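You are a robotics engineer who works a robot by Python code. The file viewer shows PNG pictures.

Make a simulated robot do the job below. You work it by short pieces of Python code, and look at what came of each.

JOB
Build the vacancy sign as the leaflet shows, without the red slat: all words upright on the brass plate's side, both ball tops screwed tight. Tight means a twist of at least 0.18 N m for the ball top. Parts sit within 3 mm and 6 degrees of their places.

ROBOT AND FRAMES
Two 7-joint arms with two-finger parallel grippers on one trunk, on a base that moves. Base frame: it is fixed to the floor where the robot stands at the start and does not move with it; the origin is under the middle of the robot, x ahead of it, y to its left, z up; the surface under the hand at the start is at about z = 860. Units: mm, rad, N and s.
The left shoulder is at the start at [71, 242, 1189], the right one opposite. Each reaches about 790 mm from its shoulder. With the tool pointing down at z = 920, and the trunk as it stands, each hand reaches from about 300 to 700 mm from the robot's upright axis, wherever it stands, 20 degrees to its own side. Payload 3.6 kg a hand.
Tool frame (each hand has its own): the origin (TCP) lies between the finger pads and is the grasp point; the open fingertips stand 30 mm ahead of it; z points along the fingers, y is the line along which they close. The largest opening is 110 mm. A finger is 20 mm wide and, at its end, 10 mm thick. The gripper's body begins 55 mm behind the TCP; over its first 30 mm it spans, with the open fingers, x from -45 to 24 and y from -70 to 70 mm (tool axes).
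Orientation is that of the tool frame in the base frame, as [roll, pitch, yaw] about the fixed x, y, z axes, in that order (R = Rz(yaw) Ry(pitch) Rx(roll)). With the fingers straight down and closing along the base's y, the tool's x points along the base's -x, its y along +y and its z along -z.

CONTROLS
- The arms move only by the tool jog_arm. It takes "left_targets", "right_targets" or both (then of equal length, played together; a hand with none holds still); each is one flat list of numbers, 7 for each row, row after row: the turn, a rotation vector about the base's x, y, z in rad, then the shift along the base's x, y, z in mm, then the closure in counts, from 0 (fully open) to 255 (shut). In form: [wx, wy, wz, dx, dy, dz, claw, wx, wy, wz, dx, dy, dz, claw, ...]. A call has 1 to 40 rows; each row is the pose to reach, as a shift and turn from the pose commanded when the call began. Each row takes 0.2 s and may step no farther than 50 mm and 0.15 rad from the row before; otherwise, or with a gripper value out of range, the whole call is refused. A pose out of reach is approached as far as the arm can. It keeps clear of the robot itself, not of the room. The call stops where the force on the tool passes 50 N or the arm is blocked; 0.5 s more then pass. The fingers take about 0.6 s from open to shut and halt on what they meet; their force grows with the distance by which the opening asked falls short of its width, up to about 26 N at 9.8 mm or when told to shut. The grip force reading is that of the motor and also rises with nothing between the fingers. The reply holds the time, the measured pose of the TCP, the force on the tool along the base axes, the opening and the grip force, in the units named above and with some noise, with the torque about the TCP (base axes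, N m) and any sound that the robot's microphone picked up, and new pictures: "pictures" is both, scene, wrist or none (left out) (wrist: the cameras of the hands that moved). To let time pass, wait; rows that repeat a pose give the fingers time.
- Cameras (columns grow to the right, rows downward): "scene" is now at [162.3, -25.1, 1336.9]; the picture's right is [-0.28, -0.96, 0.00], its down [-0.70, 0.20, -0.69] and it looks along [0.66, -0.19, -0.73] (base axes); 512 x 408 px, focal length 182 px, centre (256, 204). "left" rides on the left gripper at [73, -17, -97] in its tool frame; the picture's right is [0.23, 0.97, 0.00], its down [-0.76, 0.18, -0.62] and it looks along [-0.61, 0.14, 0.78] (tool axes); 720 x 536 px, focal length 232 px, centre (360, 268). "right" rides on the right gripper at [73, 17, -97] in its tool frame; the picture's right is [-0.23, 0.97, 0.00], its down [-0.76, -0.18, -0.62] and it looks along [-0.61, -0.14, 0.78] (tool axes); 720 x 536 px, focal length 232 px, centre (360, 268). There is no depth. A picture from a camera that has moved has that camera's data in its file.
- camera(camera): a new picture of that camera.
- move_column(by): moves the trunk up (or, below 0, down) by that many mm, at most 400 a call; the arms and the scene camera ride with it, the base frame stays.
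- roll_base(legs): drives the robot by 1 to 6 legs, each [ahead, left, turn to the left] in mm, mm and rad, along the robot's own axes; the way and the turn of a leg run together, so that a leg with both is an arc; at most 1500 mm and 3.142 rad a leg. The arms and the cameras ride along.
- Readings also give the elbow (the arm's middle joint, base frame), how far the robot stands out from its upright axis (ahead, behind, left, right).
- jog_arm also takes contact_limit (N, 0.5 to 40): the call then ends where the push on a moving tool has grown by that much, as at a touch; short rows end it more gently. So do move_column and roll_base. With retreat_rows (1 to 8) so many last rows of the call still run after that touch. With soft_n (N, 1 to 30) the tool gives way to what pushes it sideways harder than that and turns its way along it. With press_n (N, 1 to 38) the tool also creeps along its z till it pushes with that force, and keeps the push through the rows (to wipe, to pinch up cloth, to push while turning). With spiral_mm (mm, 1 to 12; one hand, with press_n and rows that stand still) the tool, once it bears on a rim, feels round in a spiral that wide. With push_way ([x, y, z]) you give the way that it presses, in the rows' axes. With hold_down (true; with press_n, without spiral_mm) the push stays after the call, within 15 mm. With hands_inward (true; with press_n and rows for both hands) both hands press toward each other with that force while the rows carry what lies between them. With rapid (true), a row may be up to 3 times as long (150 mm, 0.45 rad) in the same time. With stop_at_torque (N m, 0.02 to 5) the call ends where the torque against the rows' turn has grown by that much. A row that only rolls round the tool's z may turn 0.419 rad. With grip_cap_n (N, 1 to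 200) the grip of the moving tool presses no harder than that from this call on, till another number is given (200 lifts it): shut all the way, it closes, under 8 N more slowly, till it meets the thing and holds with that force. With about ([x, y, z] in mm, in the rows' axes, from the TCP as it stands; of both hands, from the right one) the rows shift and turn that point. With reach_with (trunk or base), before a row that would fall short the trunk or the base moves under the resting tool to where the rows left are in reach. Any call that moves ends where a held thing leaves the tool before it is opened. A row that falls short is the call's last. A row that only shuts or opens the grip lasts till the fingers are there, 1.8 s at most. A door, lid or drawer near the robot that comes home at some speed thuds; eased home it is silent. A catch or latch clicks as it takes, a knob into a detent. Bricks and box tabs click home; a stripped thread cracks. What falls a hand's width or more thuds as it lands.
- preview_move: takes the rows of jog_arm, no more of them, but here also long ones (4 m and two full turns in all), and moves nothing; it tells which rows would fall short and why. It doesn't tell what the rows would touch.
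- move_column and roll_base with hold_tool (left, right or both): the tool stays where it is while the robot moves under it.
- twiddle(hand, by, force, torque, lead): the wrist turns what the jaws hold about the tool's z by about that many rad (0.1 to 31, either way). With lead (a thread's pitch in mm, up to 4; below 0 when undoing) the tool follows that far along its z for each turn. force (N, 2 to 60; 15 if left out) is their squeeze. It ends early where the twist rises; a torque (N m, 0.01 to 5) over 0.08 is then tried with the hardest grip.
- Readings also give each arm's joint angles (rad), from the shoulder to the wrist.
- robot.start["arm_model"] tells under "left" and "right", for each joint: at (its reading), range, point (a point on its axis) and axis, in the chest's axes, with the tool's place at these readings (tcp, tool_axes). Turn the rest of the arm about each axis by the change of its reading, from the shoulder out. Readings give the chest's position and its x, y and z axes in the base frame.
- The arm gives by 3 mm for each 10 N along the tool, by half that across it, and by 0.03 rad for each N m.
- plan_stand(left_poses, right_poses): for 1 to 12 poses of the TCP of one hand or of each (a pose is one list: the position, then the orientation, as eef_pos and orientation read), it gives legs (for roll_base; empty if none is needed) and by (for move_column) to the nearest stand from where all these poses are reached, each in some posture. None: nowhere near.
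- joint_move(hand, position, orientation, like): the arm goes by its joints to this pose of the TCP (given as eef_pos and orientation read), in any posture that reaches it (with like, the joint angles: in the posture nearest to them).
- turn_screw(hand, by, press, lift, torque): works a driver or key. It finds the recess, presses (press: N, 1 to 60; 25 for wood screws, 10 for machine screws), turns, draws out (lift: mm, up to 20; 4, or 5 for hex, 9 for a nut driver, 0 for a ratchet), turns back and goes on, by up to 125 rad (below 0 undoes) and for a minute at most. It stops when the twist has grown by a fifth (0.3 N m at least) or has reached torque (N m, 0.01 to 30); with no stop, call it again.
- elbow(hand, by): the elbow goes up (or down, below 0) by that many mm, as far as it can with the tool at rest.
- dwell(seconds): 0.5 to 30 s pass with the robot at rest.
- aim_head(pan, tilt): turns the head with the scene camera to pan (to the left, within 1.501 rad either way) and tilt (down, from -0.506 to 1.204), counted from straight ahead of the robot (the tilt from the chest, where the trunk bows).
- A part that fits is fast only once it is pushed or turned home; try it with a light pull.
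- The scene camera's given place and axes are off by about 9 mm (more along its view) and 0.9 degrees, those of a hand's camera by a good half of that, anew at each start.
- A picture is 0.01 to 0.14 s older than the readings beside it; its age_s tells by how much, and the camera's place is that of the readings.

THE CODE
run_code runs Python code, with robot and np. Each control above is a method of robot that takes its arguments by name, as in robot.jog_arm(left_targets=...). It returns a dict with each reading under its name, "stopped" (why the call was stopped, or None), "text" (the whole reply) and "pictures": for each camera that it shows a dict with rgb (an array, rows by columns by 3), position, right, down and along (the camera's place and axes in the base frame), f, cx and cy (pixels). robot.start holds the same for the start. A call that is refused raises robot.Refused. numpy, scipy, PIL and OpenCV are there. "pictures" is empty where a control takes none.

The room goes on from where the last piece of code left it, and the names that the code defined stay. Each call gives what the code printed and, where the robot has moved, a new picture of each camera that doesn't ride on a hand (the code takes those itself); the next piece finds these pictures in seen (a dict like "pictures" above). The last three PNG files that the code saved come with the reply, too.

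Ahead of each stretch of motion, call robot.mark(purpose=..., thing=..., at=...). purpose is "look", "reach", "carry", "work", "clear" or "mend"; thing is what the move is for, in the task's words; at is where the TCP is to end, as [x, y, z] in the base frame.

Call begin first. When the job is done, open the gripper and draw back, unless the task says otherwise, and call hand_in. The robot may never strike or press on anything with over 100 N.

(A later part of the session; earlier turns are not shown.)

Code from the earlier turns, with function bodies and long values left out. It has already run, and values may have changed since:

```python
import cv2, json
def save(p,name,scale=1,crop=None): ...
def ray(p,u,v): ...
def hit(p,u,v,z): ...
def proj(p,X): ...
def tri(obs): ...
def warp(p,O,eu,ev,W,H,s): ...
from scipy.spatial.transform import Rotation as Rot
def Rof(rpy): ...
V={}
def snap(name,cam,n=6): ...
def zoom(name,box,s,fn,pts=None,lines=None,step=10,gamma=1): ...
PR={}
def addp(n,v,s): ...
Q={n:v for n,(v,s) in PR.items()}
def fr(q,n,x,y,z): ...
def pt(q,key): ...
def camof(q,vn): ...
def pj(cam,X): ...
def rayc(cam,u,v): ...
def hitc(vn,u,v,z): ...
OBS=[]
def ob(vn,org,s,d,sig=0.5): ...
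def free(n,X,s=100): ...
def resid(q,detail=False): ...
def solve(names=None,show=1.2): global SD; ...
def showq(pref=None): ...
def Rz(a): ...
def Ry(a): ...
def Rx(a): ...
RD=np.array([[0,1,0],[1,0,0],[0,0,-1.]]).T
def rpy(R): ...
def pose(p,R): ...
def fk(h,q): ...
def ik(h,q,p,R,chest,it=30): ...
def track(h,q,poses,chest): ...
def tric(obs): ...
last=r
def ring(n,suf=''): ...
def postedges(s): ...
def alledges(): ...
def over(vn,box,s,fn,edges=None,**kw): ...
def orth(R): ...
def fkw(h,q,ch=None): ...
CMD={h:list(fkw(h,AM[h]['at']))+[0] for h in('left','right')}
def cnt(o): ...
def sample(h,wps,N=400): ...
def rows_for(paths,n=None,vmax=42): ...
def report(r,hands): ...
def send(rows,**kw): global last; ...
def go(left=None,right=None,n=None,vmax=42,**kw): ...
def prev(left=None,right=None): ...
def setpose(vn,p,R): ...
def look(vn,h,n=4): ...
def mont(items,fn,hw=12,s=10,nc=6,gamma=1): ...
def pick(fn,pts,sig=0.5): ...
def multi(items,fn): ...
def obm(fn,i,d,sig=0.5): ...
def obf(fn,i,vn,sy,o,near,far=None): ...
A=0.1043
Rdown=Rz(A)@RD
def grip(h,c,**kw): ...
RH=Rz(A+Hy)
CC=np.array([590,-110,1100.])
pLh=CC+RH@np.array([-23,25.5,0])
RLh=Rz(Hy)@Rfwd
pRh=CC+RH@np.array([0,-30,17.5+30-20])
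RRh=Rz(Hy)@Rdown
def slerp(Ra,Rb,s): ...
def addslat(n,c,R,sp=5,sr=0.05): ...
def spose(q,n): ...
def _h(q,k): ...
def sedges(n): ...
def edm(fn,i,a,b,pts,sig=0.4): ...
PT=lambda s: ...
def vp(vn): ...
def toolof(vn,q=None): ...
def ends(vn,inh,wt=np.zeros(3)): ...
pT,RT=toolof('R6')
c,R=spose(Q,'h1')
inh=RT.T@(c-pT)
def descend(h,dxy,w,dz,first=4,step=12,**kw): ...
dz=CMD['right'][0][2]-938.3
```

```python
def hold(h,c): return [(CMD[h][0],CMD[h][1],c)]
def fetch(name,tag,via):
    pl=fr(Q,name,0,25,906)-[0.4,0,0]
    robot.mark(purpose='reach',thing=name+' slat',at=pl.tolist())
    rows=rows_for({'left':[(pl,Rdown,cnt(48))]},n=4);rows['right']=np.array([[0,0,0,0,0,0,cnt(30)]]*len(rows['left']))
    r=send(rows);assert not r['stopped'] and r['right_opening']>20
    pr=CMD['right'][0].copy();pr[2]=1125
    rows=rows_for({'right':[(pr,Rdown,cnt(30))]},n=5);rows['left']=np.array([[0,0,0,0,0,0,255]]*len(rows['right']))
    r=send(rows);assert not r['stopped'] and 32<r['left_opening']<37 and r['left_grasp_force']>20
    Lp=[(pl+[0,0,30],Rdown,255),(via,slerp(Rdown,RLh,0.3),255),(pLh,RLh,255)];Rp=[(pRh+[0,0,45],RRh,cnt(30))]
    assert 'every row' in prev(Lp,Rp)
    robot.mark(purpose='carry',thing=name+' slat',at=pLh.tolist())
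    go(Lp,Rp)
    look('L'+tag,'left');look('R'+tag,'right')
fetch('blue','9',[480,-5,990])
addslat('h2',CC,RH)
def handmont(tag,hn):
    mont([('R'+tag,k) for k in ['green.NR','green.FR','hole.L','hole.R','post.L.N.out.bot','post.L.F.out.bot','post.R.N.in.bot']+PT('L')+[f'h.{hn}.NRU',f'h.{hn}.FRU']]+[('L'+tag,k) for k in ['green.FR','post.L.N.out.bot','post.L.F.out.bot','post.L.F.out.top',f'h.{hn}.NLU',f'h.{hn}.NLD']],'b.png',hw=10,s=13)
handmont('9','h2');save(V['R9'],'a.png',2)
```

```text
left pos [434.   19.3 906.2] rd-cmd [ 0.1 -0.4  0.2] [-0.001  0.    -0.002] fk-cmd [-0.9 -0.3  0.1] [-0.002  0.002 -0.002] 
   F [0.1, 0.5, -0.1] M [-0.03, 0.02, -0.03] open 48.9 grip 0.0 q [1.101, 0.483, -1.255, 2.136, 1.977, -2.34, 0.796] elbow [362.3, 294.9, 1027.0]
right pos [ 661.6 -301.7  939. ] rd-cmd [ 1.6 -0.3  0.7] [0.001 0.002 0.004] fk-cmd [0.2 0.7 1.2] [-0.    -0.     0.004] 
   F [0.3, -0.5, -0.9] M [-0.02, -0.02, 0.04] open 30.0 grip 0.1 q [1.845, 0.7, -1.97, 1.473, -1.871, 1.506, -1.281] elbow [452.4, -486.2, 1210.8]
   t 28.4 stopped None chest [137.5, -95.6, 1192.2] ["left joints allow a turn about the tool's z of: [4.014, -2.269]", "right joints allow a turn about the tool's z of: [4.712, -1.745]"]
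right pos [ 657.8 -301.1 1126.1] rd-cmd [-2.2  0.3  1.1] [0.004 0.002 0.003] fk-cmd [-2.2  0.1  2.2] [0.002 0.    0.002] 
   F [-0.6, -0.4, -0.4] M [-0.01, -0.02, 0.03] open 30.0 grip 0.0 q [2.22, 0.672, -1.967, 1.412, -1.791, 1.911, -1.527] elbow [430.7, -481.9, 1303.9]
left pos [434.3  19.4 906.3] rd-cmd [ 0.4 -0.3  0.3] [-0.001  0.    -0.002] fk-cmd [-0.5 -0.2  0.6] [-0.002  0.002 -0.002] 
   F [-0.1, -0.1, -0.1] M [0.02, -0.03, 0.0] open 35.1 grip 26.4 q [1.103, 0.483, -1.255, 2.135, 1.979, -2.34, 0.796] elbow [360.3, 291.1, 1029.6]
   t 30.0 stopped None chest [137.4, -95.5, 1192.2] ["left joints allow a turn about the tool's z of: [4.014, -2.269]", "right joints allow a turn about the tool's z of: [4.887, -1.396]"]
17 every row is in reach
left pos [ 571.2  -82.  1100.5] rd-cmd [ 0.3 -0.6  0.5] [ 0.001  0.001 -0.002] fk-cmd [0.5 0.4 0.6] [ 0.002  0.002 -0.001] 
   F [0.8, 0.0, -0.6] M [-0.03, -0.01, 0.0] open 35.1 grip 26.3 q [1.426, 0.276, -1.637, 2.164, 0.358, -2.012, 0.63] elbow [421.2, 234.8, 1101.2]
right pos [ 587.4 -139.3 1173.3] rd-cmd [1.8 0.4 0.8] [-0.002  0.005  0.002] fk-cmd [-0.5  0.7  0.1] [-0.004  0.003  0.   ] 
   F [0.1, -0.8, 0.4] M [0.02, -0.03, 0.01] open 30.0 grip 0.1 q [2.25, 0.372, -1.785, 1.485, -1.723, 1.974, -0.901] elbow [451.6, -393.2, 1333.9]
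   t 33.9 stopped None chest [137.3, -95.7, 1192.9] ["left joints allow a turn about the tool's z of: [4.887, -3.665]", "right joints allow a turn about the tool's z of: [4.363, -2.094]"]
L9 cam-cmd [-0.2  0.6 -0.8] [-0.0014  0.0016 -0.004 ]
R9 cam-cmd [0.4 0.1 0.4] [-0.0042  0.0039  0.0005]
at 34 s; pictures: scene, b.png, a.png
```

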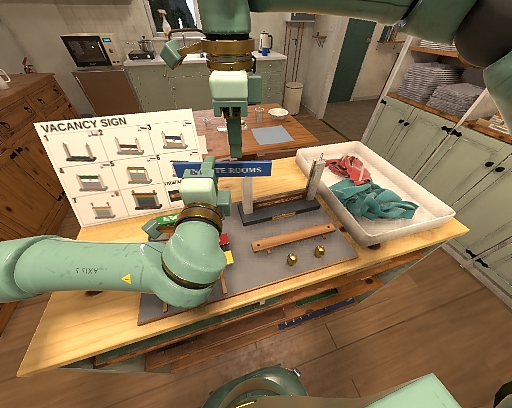

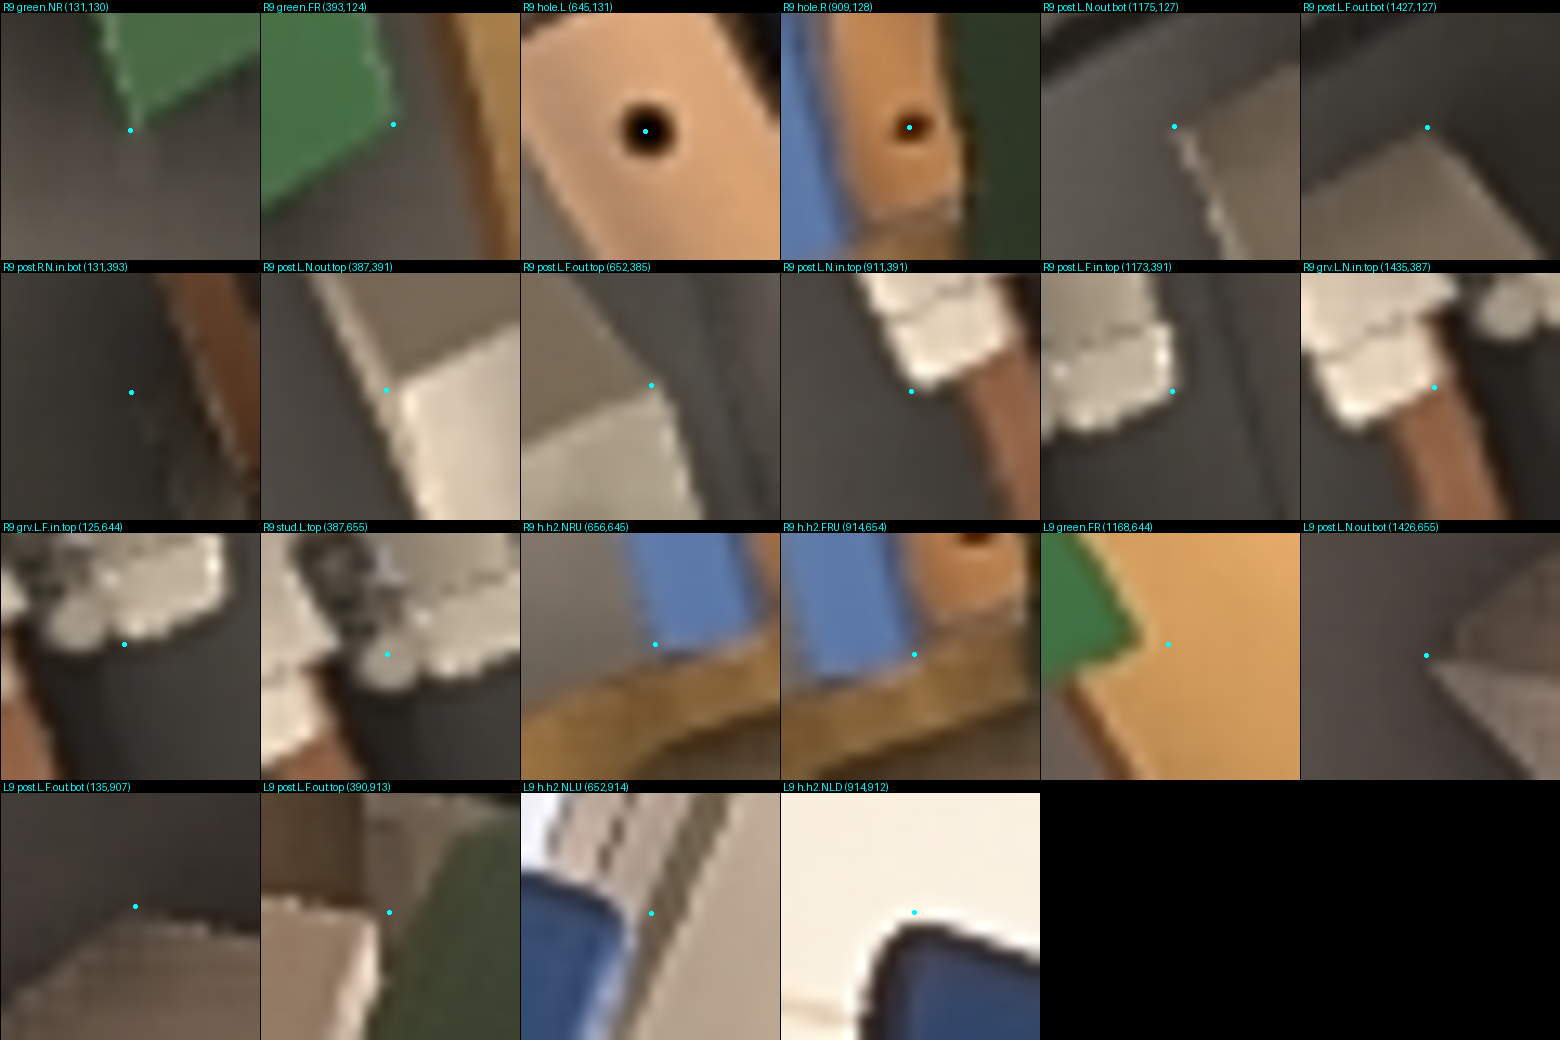

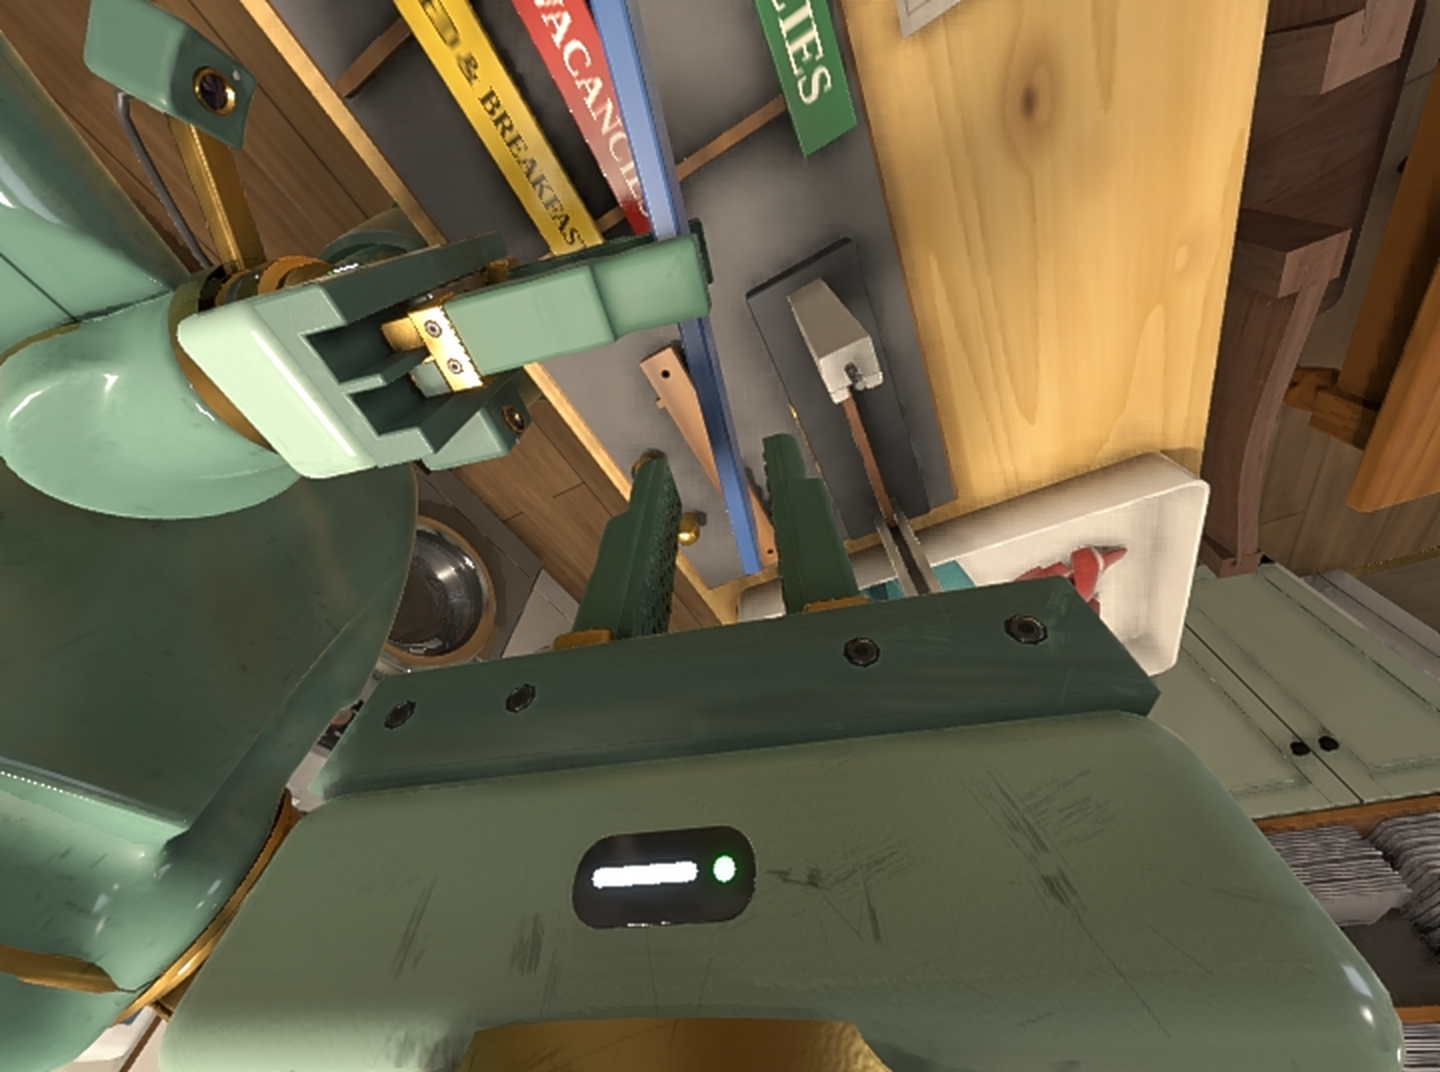

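```python
def transfer(ref,new,hw=6,sr=5,thr=0.93,skip=()):
    a=V[ref]['rgb'].astype(np.float32);b=V[new]['rgb'].astype(np.float32);got=[]
    for vn,k,uv,s in list(OBS):
        if vn!=ref or k.startswith(('h.',)+tuple(skip)): continue
        g=uv+pj(camof(Q,new),pt(Q,k))-pj(camof(Q,ref),pt(Q,k))
        up=lambda im,c,h: cv2.resize(cv2.getRectSubPix(im,(2*h+1,2*h+1),(float(c[0]-.5),float(c[1]-.5))),None,fx=8,fy=8,interpolation=cv2.INTER_CUBIC)
        m=cv2.matchTemplate(up(b,g,hw+sr),up(a,uv,hw),cv2.TM_CCOEFF_NORMED);_,mx,_,l=cv2.minMaxLoc(m)
        if mx>thr: ob(new,(0,0),1,{k:g+np.array(l)/8-sr},s);got.append(k)
    print(new,len(got),'points');return got
def hp(n): return [f'{n}_{a}{i}' for a in'pw' for i in range(3)]
def fitheld(tag,hn,pts,skip=()):
    transfer('R5','R'+tag,skip=skip);transfer('L5','L'+tag,skip=skip);pick('b.png',pts,0.5)
    addp(hn+'_w0',-0.002,0.005);addp(hn+'_w1',0,0.007);addp(hn+'_w2',0,0.007)
    solve(vp('R'+tag)+vp('L'+tag)+hp(hn),show=1.3);showq([hn,'R'+tag,'L'+tag])
    c,R=spose(Q,hn);pL,RL=toolof('L'+tag);pT,RT=toolof('R'+tag)
    print('in left',np.round(RL.T@(c-pL),2),'right tool-cmd',np.round(pT-CMD['right'][0],2));return c,pT-CMD['right'][0]
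def take(name,tag,hn,c,off,skip=()):
    pR=c+RH@np.array([0,-30,27])-off
    assert np.linalg.norm(pR-pRh)<5
    robot.mark(purpose='reach',thing=name+' slat',at=pR.tolist())
    go(right=[(pR,RRh,cnt(24))],n=3)
    r=grip('right',255);assert 5<r['right_opening']<9
    look('R'+tag,'right');transfer('R6','R'+tag,skip=skip);solve(vp('R'+tag),show=1.3);showq(['R'+tag])
    pT,RT=toolof('R'+tag);c,R=spose(Q,hn);inh=RT.T@(c-pT);wh=Rot.from_matrix((RT@RD.T).T@R).as_rotvec();print('slat in tool',np.round(inh,2),np.round(wh,4))
    return inh,wh
c,off=fitheld('9','h2',[(653,665),(918,664),(632,908),(884,917)])
inh,wh=take('blue','10','h2',c,off)
save(V['R10'],'a.png',1)
```

```text
R9 13 points
L9 7 points
cost 195.8 n 641
L9_t0=0.1871±0.42; L9_r0=-0.0003±0.00093; L9_t1=-0.2594±0.31; L9_r1=0.0001±0.00092; L9_t2=0.4780±0.38; L9_r2=0.0005±0.00091; R9_t0=-0.3337±0.31; R9_r0=-0.0004±0.00086; R9_t1=-0.2681±0.3; R9_r1=-0.0002±0.00091; R9_t2=0.8064±0.54; R9_r2=-0.0000±0.00091; h2_p0=589.7±0.46; h2_w0=-0.0058±0.0028; h2_p1=-110.2±0.31; h2_w1=0.0001±0.0069; h2_p2=1100.1±0.42; h2_w2=-0.0019±0.0039
in left [-25.67   0.08  22.25] right tool-cmd [ 0.61  0.07 -0.17]
right pos [ 585.2 -140.1 1127.6] rd-cmd [ 0.5 -0.1  0.3] [0.002 0.003 0.002] fk-cmd [-1.3 -0.1 -0.5] [0.003 0.004 0.   ] 
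   F [0.5, 0.3, -0.5] M [0.03, -0.03, -0.01] open 23.7 grip 0.1 q [2.162, 0.407, -1.784, 1.576, -1.754, 1.873, -0.799] elbow [464.3, -404.6, 1309.8]
   t 35.1 stopped None chest [137.3, -95.7, 1192.9] ["right joints allow a turn about the tool's z of: [3.84, -2.094]"]
right pos [ 585.  -139.9 1128. ] rd-cmd [0.3 0.1 0.7] [ 0.003  0.002 -0.001] fk-cmd [-0.8 -0.2 -0.3] [ 0.004  0.004 -0.002] 
   F [-0.1, 0.2, 0.0] M [-0.01, -0.04, -0.02] open 6.9 grip 26.0 q [2.162, 0.407, -1.784, 1.574, -1.754, 1.873, -0.799] elbow [464.3, -404.6, 1309.8]
   t 35.7 stopped None chest [137.4, -95.6, 1192.8] ['left_mean force: [-0.33, -0.06, -0.07]', 'right_mean force: [0.19, 0.36, -0.16]', "right joints allow a turn about the tool's z of: [3.84, -2.094]"]
R10 cam-cmd [-0.3 -1.3 -0. ] [ 0.0019  0.0039 -0.0008]
R10 13 points
cost 210.7 n 667
R10_t0=-0.3568±0.29; R10_r0=0.0005±0.00085; R10_t1=-0.5566±0.27; R10_r1=-0.0002±0.00091; R10_t2=-0.3203±0.48; R10_r2=-0.0003±0.00089
slat in tool [29.9   0.79 27.46] [-0.0085 -0.0035 -0.001 ]
at 36 s; pictures: scene, a.png
```

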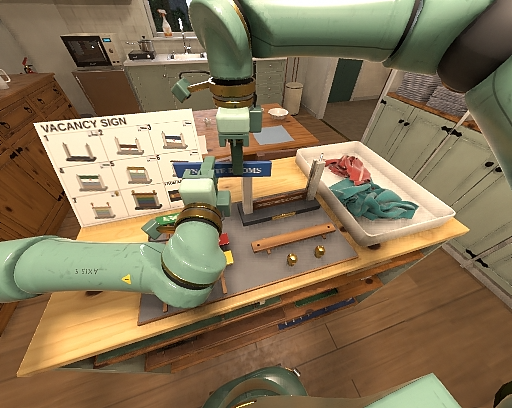

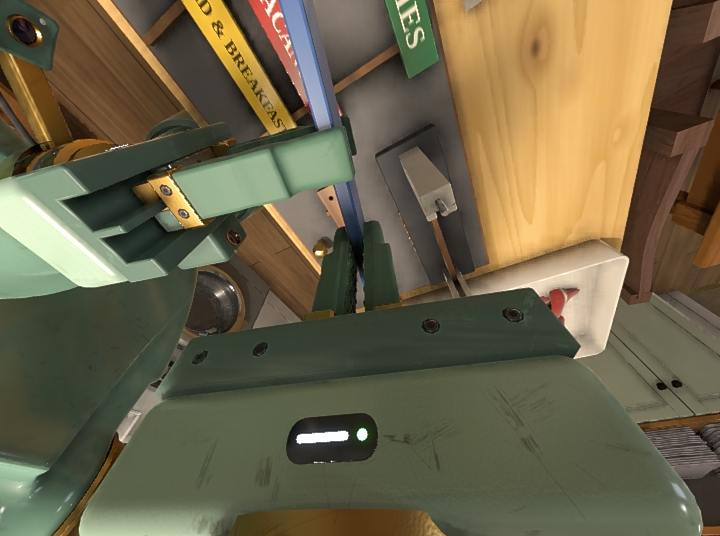

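```python
lf=[tric([('L2',1030/2,362/2),('L3',1138/2,428/2)]),tric([('L2',1063/2,400/2),('L3',1197/2,480/2)]),tric([('L2',1169/2,451/2),('L3',1376/2,574/2)]),tric([('R0',708,371),('S0',340/3,370/3)])]
for X,e in lf: print(np.round(Rz(A).T@(X-fr(Q,'green',0,25,0)),1),e)
def carry(name,tag,inh,wh,Lp):
    inh[1]=0
    hover=fr(Q,'sg',-0.7,-inh[0]-0.2,Q['p_top']+10+17.5+inh[2]);Rr=Rz(A)@Rx(0.003)@Rz(-A)@Rz(-0.0007)@Rdown
    Rp=[(hover+[-8,25,30],Rr,255),(hover+[0,0,22],Rr,255),(hover,Rr,255)]
    assert 'every row' in prev(Lp,Rp)
    robot.mark(purpose='carry',thing=name+' slat',at=hover.tolist())
    r=grip('left',cnt(55));assert r['left_opening']>50
    go(Lp,Rp)
    look('L'+tag,'left');look('R'+tag,'right')
    transfer('R7','R'+tag);solve(vp('R'+tag),show=1.3);showq(['R'+tag])
    V['TR'+tag]=dict(V['R'+tag]);setpose('TR'+tag,np.zeros(3),np.eye(3))
    multi([('TR'+tag,(265,0,345,50),10,sedges('t1')),('TR'+tag,(320,190,390,240),10,sedges('t1'))],'a.png')
    return ends('R'+tag,inh,np.array([wh[0]*0.7,Q['t1_w1'],Q['t1_w2']]))
X=[Rz(A).T@(x-fr(Q,'green',0,25,0)) for x,e in lf];gap=np.interp(960,[X[0][2],X[3][2]],[X[0][0],X[3][0]]);print('leaflet at body height',gap)
assert gap>88
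p0=CMD['left'][0]
e=carry('blue','11',inh,wh,[(p0+RH@[-25,8,0],RLh,cnt(55)),([565,5,1030],slerp(Rdown,RLh,0.45),cnt(50)),(fr(Q,'green',0,25,950),Rdown,cnt(48))])
over('L11',(200,0,720,340),2,'b.png',edges=ring('green')+ring('red'),step=50)
```

```text
[ 61.6  35.5 873.8] [array([-0.4,  0.4]), array([ 0.6, -0.5])]
[ 69.6  30.1 891.3] [array([ 0.5, -0.5]), array([-0.8,  0.6])]
[ 87.4  30.  922.2] [array([ 0., -0.]), array([-0.1,  0. ])]
[ 190.3  158.3 1092. ] [array([0.1, 0.1]), array([0. , 0.1])]
leaflet at body height 112.45677157292323
19 every row is in reach
left pos [ 571.1  -81.7 1100.2] rd-cmd [ 0.2 -0.3  0.2] [ 0.001  0.001 -0.002] fk-cmd [-0.1  0.2  1. ] [-0.001  0.002 -0.002] 
   F [0.2, -0.2, 1.1] M [0.01, -0.02, -0.05] open 55.1 grip 0.0 q [1.424, 0.276, -1.635, 2.166, 0.356, -2.012, 0.63] elbow [421.2, 234.8, 1101.2]
   t 36.4 stopped None chest [137.3, -95.6, 1192.8] ['left_mean force: [-0.21, 0.13, 0.2]', 'right_mean force: [0.2, -0.03, 0.22]', "left joints allow a turn about the tool's z of: [4.887, -3.665]"]
left pos [670.9  44.9 950.7] rd-cmd [ 0.6 -0.1  0.7] [-0.003  0.004  0.002] fk-cmd [-0.7  0.5  0.9] [-0.002  0.004 -0.001] 
   F [-0.5, -0.3, 0.9] M [-0.03, -0.04, -0.02] open 48.8 grip 0.1 q [1.443, 0.173, -1.201, 1.031, 1.895, -2.1, -0.072] elbow [428.7, 202.0, 1118.6]
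right pos [ 660.5 -302.1 1097.3] rd-cmd [ 0.5 -0.8  1.2] [ 0.001 -0.    -0.004] fk-cmd [-0.5 -0.4  0.5] [-0.002  0.    -0.002] 
   F [0.2, -0.1, 0.0] M [-0.03, -0.02, 0.01] open 6.9 grip 25.5 q [2.159, 0.689, -1.96, 1.443, -1.805, 1.845, -1.473] elbow [438.0, -484.6, 1292.5]
   t 40.7 stopped None chest [137.5, -95.7, 1192.8] ["left joints allow a turn about the tool's z of: [2.967, -3.142]", "right joints allow a turn about the tool's z of: [4.538, -1.396]"]
L11 cam-cmd [0.3 1.4 1.5] [-0.0035  0.004   0.0012]
R11 cam-cmd [-1.4 -1.6  1.6] [-0.0028  0.0008 -0.0036]
R11 7 points
cost 213.2 n 681
R11_t0=0.7446±0.37; R11_r0=0.0002±0.00089; R11_t1=-0.3443±0.41; R11_r1=0.0004±0.0009; R11_t2=-0.1917±0.35; R11_r2=0.0001±0.00086
ends L,R [[ 0.48 -1.11 10.97]
 [-0.82 -1.11 11.71]] tool-cmd [ 0.4  -0.87  1.27] [-0.0007 -0.0002 -0.0038] slat rot [-0.0037 -0.0051 -0.0065]
at 41 s; pictures: scene, a.png, b.png
```

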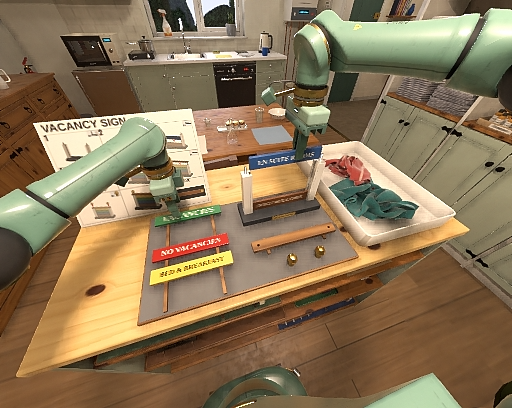

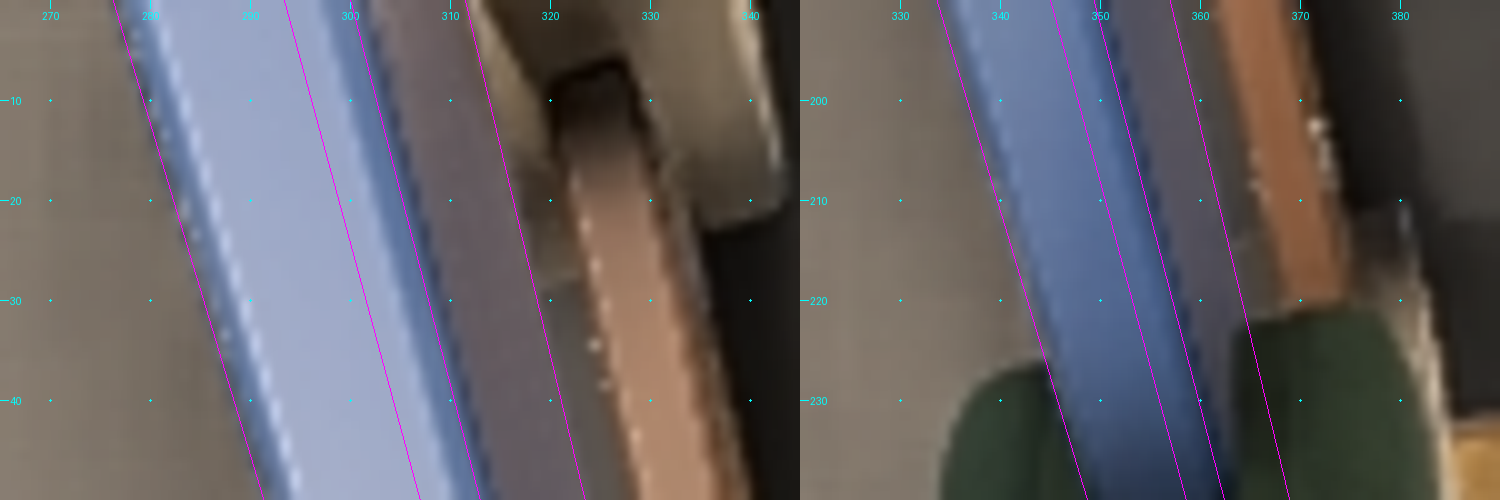

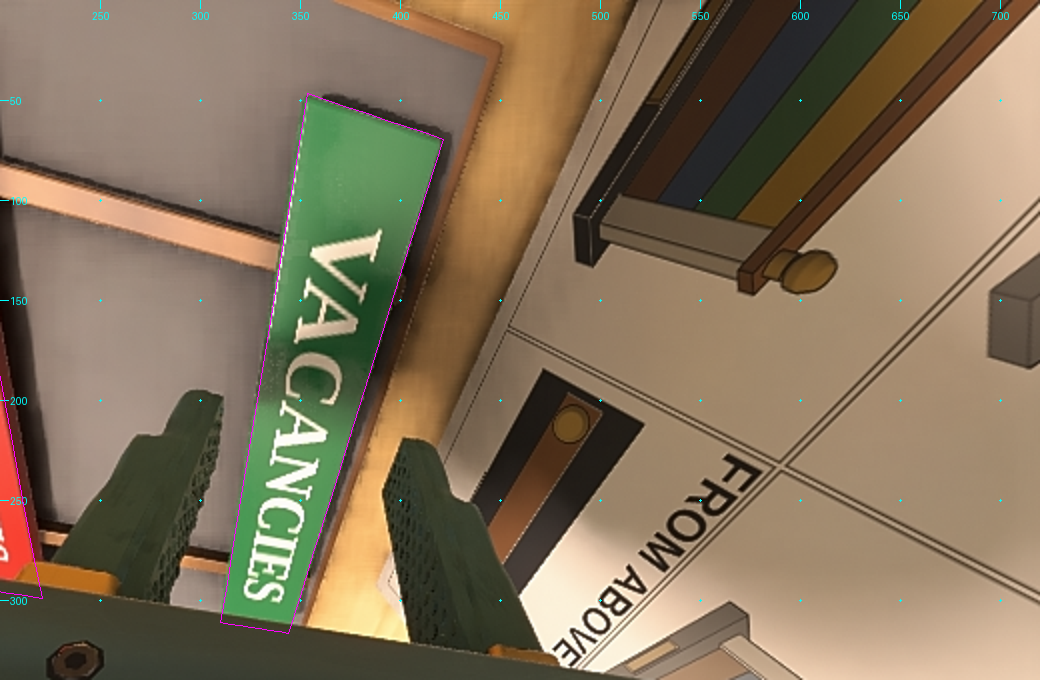

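```python
dz=CMD['right'][0][2]-974.2
robot.mark(purpose='carry',thing='blue slat',at=(CMD['right'][0]+[0.2,1,-dz]).tolist())
descend('right',(0.25,0.95),(0.001,0,0.005),dz,contact_limit=5)
def chk(tag):
    look('S'+tag,'scene');over('S'+tag,(225,120,345,235),9,'c.png',edges=postedges('L')+postedges('R')+ring('sg'))
chk('12')
```

```text
right pos [ 660.3 -300.3 1077.5] rd-cmd [1.000e-01 1.000e-01 1.033e+02] [ 0.007  0.002 -0.   ] fk-cmd [ -1.8   1.  103.7] [0.006 0.002 0.001] 
   F [-0.4, -0.6, -0.5] M [-0.01, 0.01, 0.04] open 6.9 grip 26.0 q [2.119, 0.7, -1.951, 1.466, -1.808, 1.801, -1.445] elbow [435.8, -488.6, 1280.3]
   t 42.4 stopped stopped in row 3 (right hand): the force on the tool changed by as much as was asked; the commanded pose now lies on the row's line, as far along as the tool got chest [137.4, -95.8, 1192.8] ["right joints allow a turn about the tool's z of: [4.887, -1.571]", "stopped in row 3 (right hand): the force on the tool changed by as much as was asked; the commanded pose now lies on the row's line, as far along as the tool got"]
   (command re-based on reading)
at 42 s; pictures: scene, c.png
```

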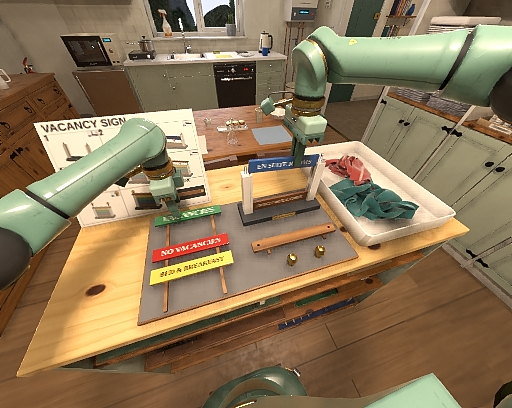

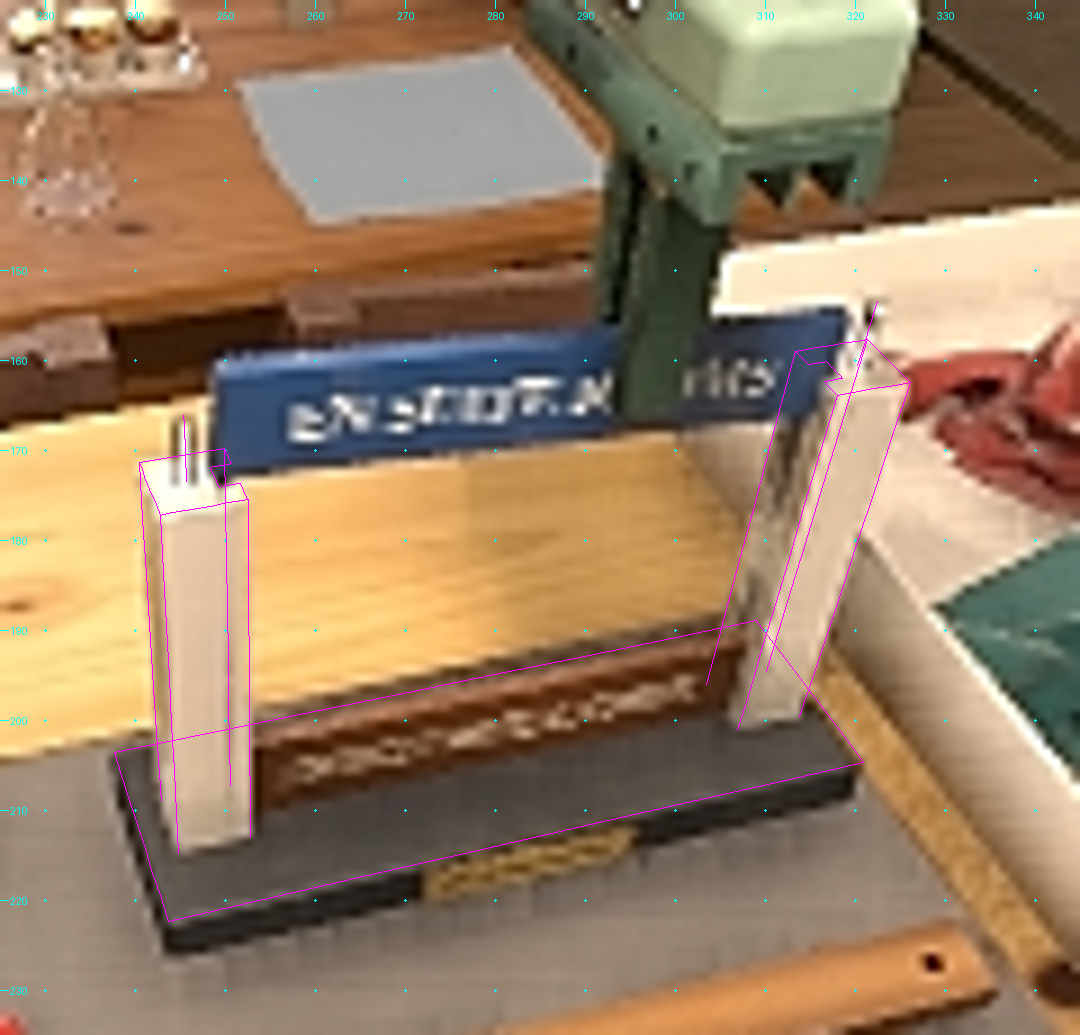

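```python
look('R12','right');save(V['R12'],'b.png',2)
transfer('R7','R12',thr=0.9);solve(vp('R12'),show=1.3);showq(['R12'])
V['TR12']=dict(V['R12']);setpose('TR12',np.zeros(3),np.eye(3))
multi([('TR12',(265,0,345,50),10,sedges('t1')),('TR12',(320,190,390,240),10,sedges('t1')),('S12',(236,152,266,184),25),('S12',(302,146,332,178),25)],'a.png')
e=ends('R12',inh,np.array([wh[0]*0.7,Q['t1_w1'],Q['t1_w2']]))
mont([('R12',k) for k in ['hole.L','hole.R','rl.NL','rl.FL','rl.NR','rl.FR','post.L.F.in.bot','post.R.F.in.bot']],'c.png',hw=10,s=13,nc=4)
print(last['text'])
```

```text
R12 cam-cmd [ 0.2 -1.1  0.6] [ 0.0061  0.0021 -0.0002]
R12 7 points
cost 217.0 n 695
R12_t0=-0.3170±0.35; R12_r0=0.0001±0.0009; R12_t1=-0.1236±0.39; R12_r1=-0.0003±0.0009; R12_t2=-0.8028±0.33; R12_r2=0.0001±0.00086
ends L,R [[-0.8   1.28 -7.  ]
 [-0.44  1.28 -7.97]] tool-cmd [-0.21  0.08  0.84] [ 0.0066  0.0024 -0.0006] slat rot [ 0.0049 -0.0034  0.0018]
time: 42.4
left_eef_pos: [671.2, 45.1, 950.2]
left_orientation: [-3.14, 0.001, 1.678]
left_wrist_force: [-0.5, -0.7, 0.5]
left_moment: [-0.01, 0.01, 0.0]
left_opening: 48.8
left_grasp_force: 0.0
left_joint angles: [1.442, 0.173, -1.201, 1.031, 1.89, -2.096, -0.072]
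left_elbow: [428.7, 202.0, 1118.6]
right_eef_pos: [660.3, -300.3, 1077.5]
right_orientation: [-3.14, -0.011, 1.679]
right_wrist_force: [-0.4, -0.6, -0.5]
right_moment: [-0.01, 0.01, 0.04]
right_opening: 6.9
right_grasp_force: 26.0
right_joint angles: [2.119, 0.7, -1.951, 1.466, -1.808, 1.801, -1.445]
right_elbow: [435.8, -488.6, 1280.3]
right joints allow a turn about the tool's z of: [4.887, -1.571]
trunk travel left (down, up): [-306.0, 458.0]
robot x, y, heading: [85.4, -99.9, 0.108]
stands out: [654.0, 328.0, 346.0, 498.0]
chest position: [137.4, -95.8, 1192.8]
chest axes: [[0.9843, 0.103, -0.1432], [-0.104, 0.9946, 0.0003], [0.1424, 0.0146, 0.9897]]
head pan, tilt: [-0.284, 0.812]
stopped in row 3 (right hand): the force on the tool changed by as much as was asked; the commanded pose now lies on the row's line, as far along as the tool got
at 42 s; pictures: b.png, a.png, c.png
```

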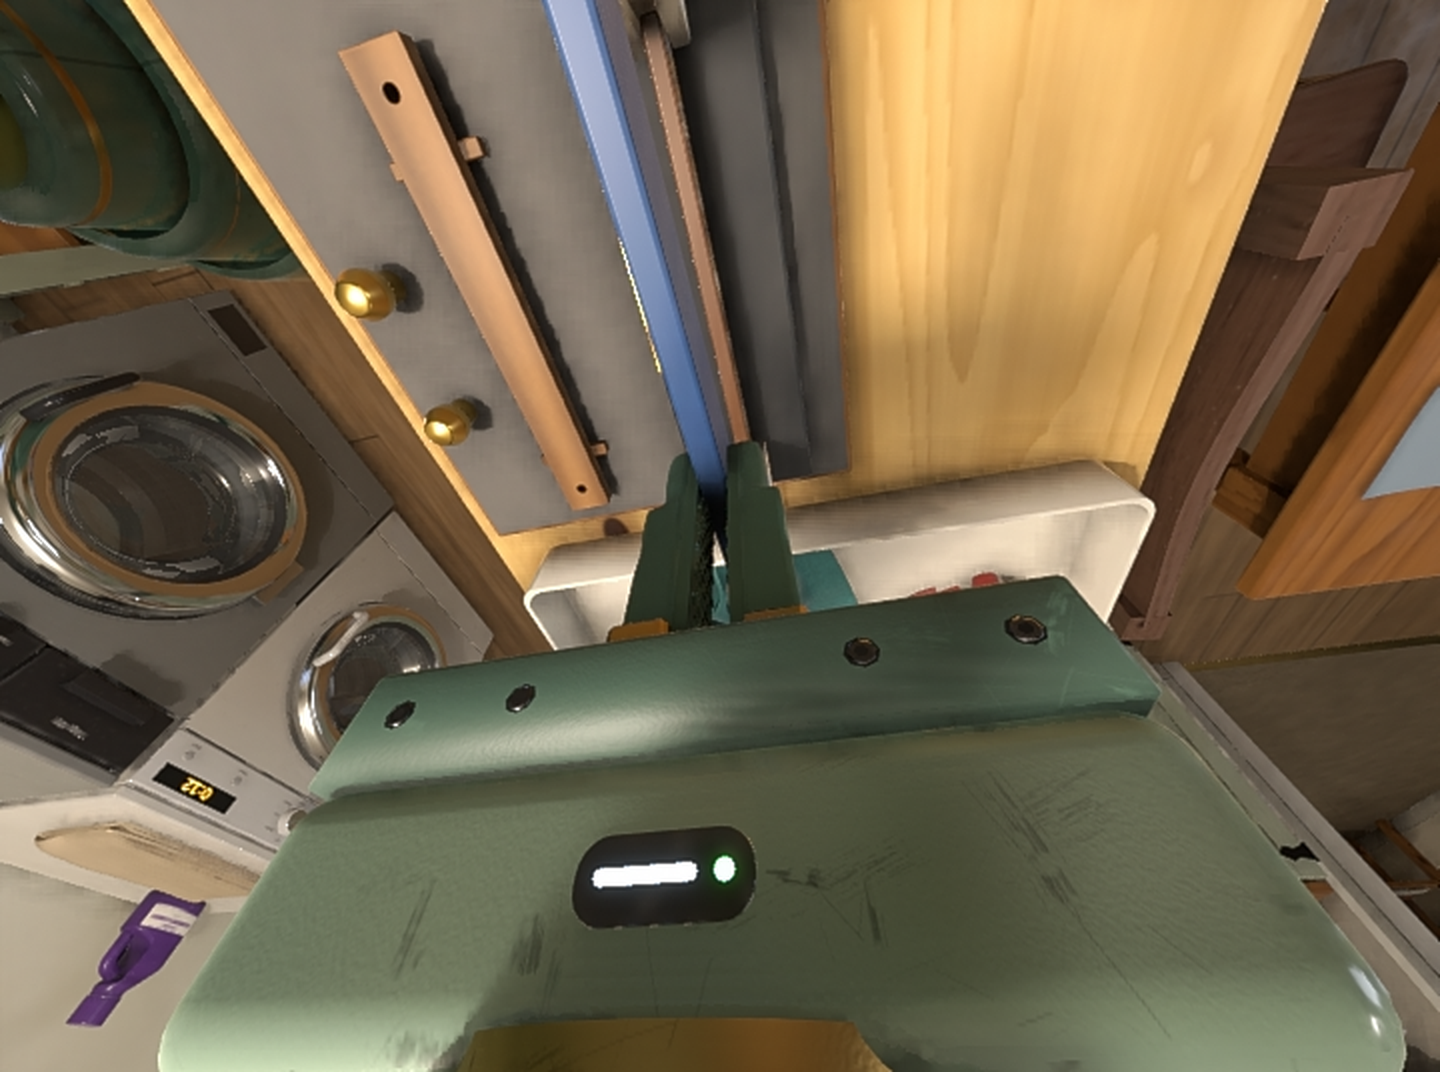

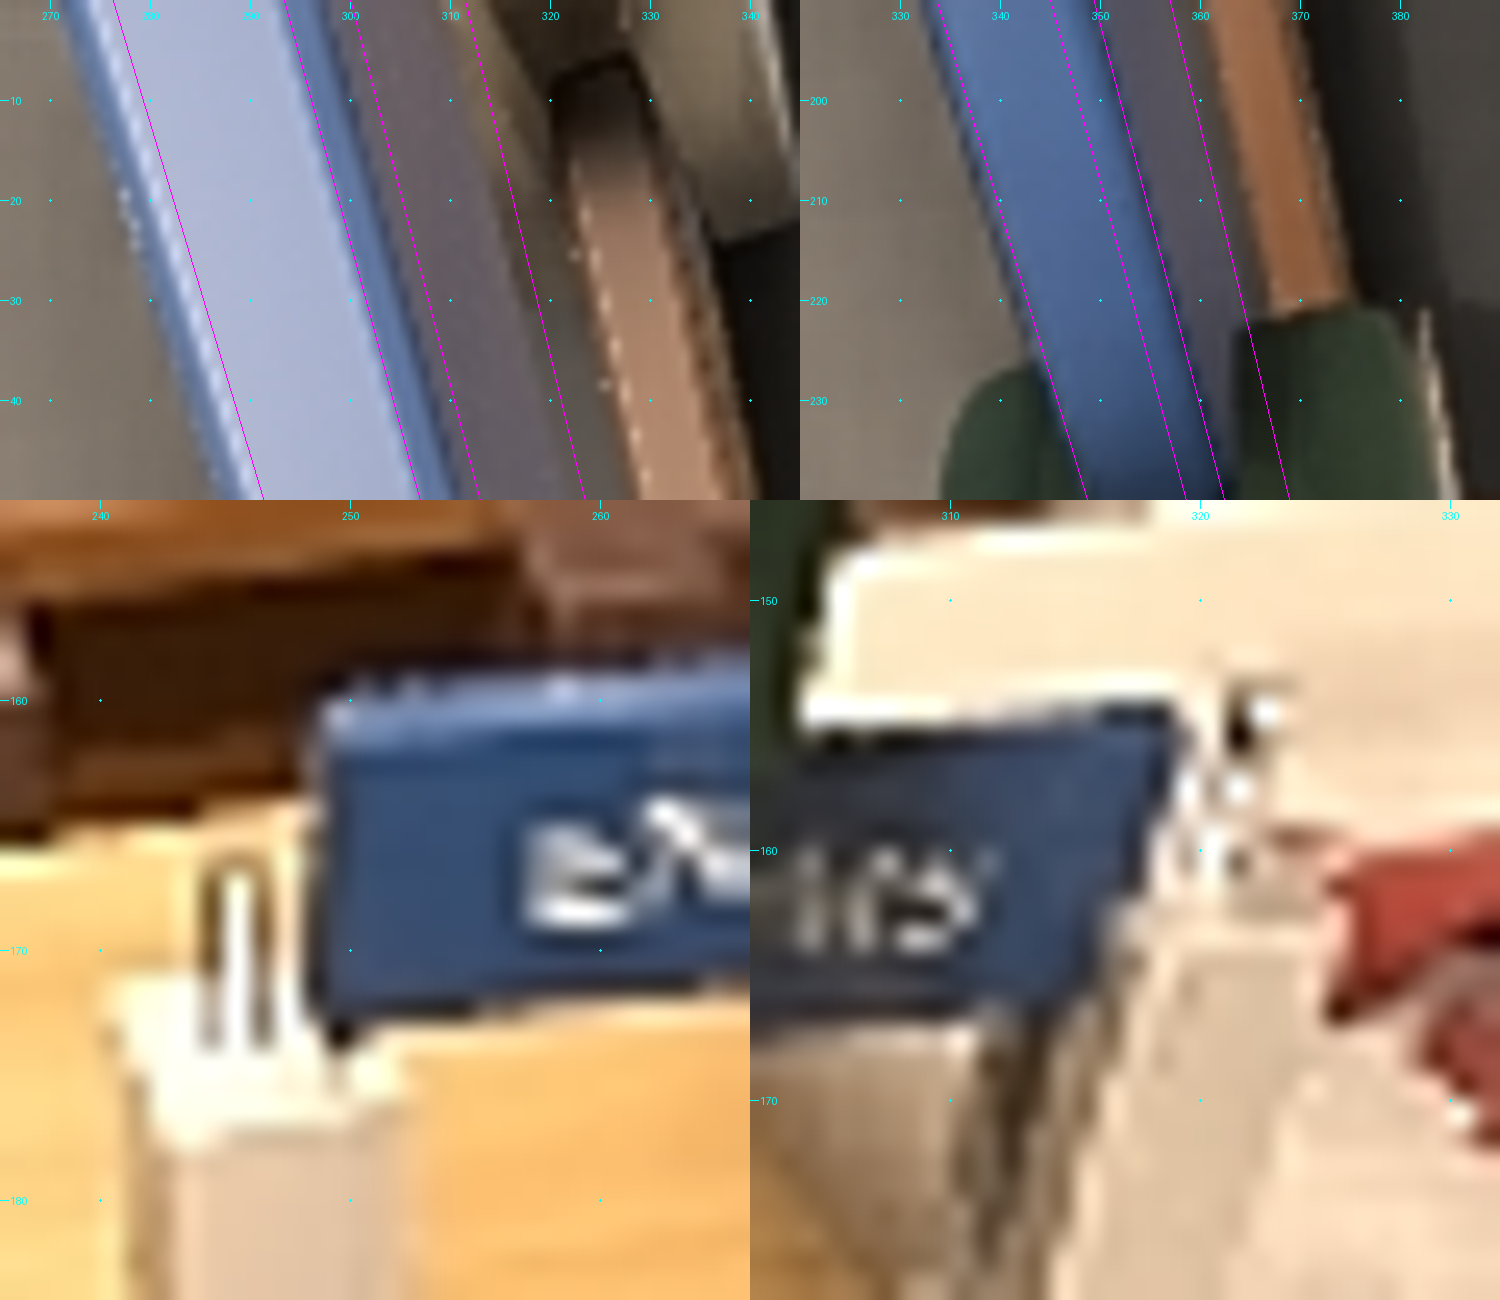

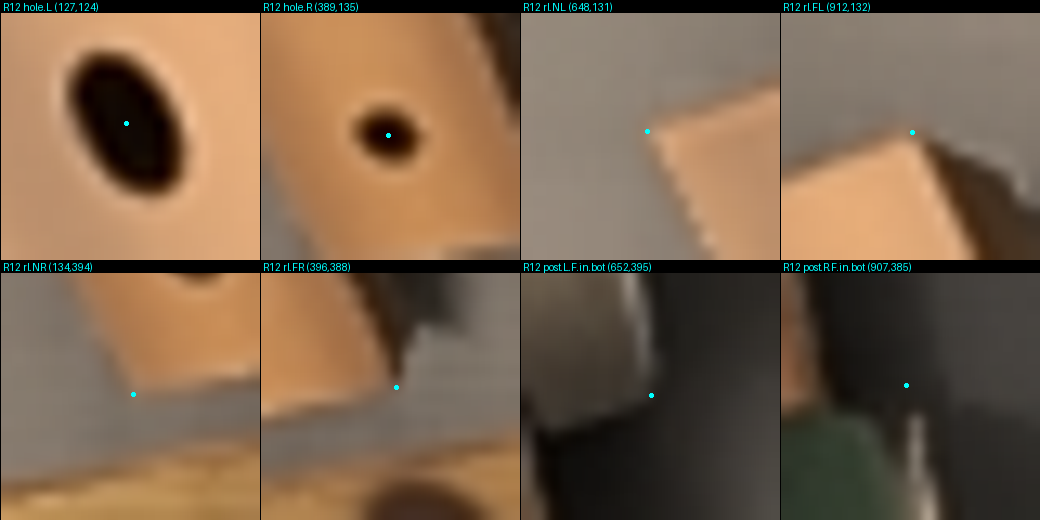

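```python
from scipy.ndimage import map_coordinates
def edgepts(vn,Xa,Xb,t0,t1,w=2.5,n=30,wt=(1,1,1),sign=0):
    cam=camof(Q,vn);U=pj(cam,np.array([Xa+(Xb-Xa)*t for t in np.linspace(t0,t1,n)]));d=U[-1]-U[0];d/=np.linalg.norm(d);nn=np.array([-d[1],d[0]])
    g=V[vn]['rgb']@np.array(wt,float);s=np.arange(-w,w+.01,0.1);out=[];offs=[]
    for u in U:
        q=u+s[:,None]*nn-0.5;pr=map_coordinates(g,[q[:,1],q[:,0]],order=1,mode='nearest');gr=np.gradient(pr);gr=np.abs(gr) if not sign else np.maximum(gr*sign,0)
        i=np.argmax(np.convolve(gr,np.ones(9),'same'));m=np.abs(s-s[i])<=1.0;o=np.sum(s[m]*gr[m])/np.sum(gr[m]);out.append(u+o*nn);offs.append(o)
    return np.array(out),np.array(offs)
def slat_from(vn,inh,w0,th=0):
    pT,RT=toolof(vn);R=RT@RD.T@Rot.from_rotvec([w0,Q['t1_w1'],Q['t1_w2']]).as_matrix();piv=pT+RT@np.array([0,0,20.]);c=pT+RT@inh
    D=Rot.from_rotvec(R[:,0]*th).as_matrix();return piv+D@(c-piv),D@R
def cn(c,R,a,b,d): return c+R@np.array([a*3.6,b*100,d*17.5])
c7,R7=slat_from('R7',np.array([29.93,0,26.85]),-0.0045)
_,o=edgepts('S7',cn(c7,R7,-1,1,-1),cn(c7,R7,-1,-1,-1),0.06,0.5,sign=1);print('ref',np.round(np.polyfit(np.linspace(.06,.5,30),o,1),2))
for th in(0.06,0.07,0.08,0.09):
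    c,R=slat_from('R12',inh,-0.006,th)
    _,o=edgepts('S12',cn(c,R,-1,1,-1),cn(c,R,-1,-1,-1),0.06,0.88,sign=1)
    _,o2=edgepts('R12',cn(c,R,-1,1,1),cn(c,R,-1,-1,1),0.2,0.55,wt=(1,0,-1))
    print(th,np.round(np.polyfit(np.linspace(.06,.88,30),o,1),2),'hand',np.round(np.polyval(np.polyfit(np.linspace(.2,.55,30),o2,1),[.2,.55]),2),'corners',[np.round(Rz(A).T@(cn(c,R,0,b,-1)-fr(Q,'sg',0,0,Q['p_top'])),1) for b in(1,-1)])
c,R=slat_from('R11',inh,-0.006,0);_,o2=edgepts('R11',cn(c,R,-1,1,1),cn(c,R,-1,-1,1),0.2,0.55,wt=(1,0,-1));print('hand ref',np.round(np.polyval(np.polyfit(np.linspace(.2,.55,30),o2,1),[.2,.55]),2))
```

```text
ref [-0.31  0.48]
0.06 [ 0.76 -0.4 ] hand [1.42 0.53] corners [array([ -0.8, 102.5,   0.8]), array([ -0.4, -97.1, -12.1])]
0.07 [ 0.15 -0.  ] hand [1.05 0.4 ] corners [array([ -0.8, 102.6,   2.2]), array([ -0.4, -96.8, -12.8])]
0.08 [-0.41  0.39] hand [0.54 0.34] corners [array([ -0.8, 102.8,   3.5]), array([ -0.4, -96.5, -13.5])]
0.09 [-1.    0.78] hand [-0.02  0.3 ] corners [array([ -0.8, 102.9,   4.8]), array([ -0.4, -96.2, -14.1])]
hand ref [ 0.22 -0.06]
at 42 s; pictures: none, as the robot has not moved
```

```python
TH=0.081
def corners(vn):
    c,R=slat_from(vn,inh,-0.006,TH);o=[Rz(A).T@(cn(c,R,0,b,-1)-fr(Q,'sg',0,0,Q['p_top'])) for b in(1,-1)];print('corners',np.round(o,2),'rot',np.round(Rot.from_matrix(Rz(A).T@R).as_rotvec(),4));return o
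def row_about(h,pv,w,d,c):
    w=Rz(A)@np.array(w,float);D=Rot.from_rotvec(w).as_matrix();p=CMD[h][0];return [*w,*(pv+D@(p-pv)+Rz(A)@np.array(d,float)-p),c]
o=corners('R12');pv=fr(Q,'sg',o[1][0],o[1][1],Q['p_top']+o[1][2])
rw=row_about('right',pv,[-0.012,0,-0.001],[0.6,-2.5,0],255)
robot.mark(purpose='mend',thing='blue slat',at=(CMD['right'][0]+rw[3:6]).tolist())
send({'right':[list(np.array(rw[:6])/2)+[255],rw]},contact_limit=4)
look('R13','right');transfer('R12','R13',thr=0.9);solve(vp('R13'),show=1.3);showq(['R13']);o=corners('R13')
look('S13','scene');c,R=slat_from('R13',inh,-0.006,TH);addslat('w1',c,R)
over('S13',(232,135,332,190),15,'c.png',edges=sedges('w1'))
for k in hp('w1'): PR.pop(k)
```

```text
corners [[ -0.83 102.8    3.6 ]
 [ -0.44 -96.46 -13.54]] rot [ 0.0858 -0.0033  0.0018]
right pos [ 662.  -302.7 1078.2] rd-cmd [ 0.8 -0.6  1.5] [ 0.004 -0.001 -0.   ] fk-cmd [-1.1  0.2  0.5] [ 0.002 -0.001 -0.002] 
   F [-0.4, -0.5, 0.0] M [-0.04, 0.01, -0.03] open 6.9 grip 26.0 q [2.122, 0.695, -1.96, 1.461, -1.819, 1.805, -1.445] elbow [438.4, -487.7, 1282.0]
   t 43.0 stopped None chest [137.4, -95.7, 1192.8] ["right joints allow a turn about the tool's z of: [4.887, -1.571]"]
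R13 cam-cmd [-0.   0.   0.7] [ 0.0009  0.0006 -0.0004]
R13 7 points
cost 220.1 n 709
R13_t0=0.2233±0.35; R13_r0=0.0001±0.00089; R13_t1=-0.3864±0.39; R13_r1=-0.0000±0.0009; R13_t2=-0.2618±0.32; R13_r2=0.0003±0.00086
corners [[  0.96 100.35   0.89]
 [  1.18 -99.17 -13.01]] rot [ 0.0696 -0.0058  0.0009]
at 43 s; pictures: scene, c.png
```

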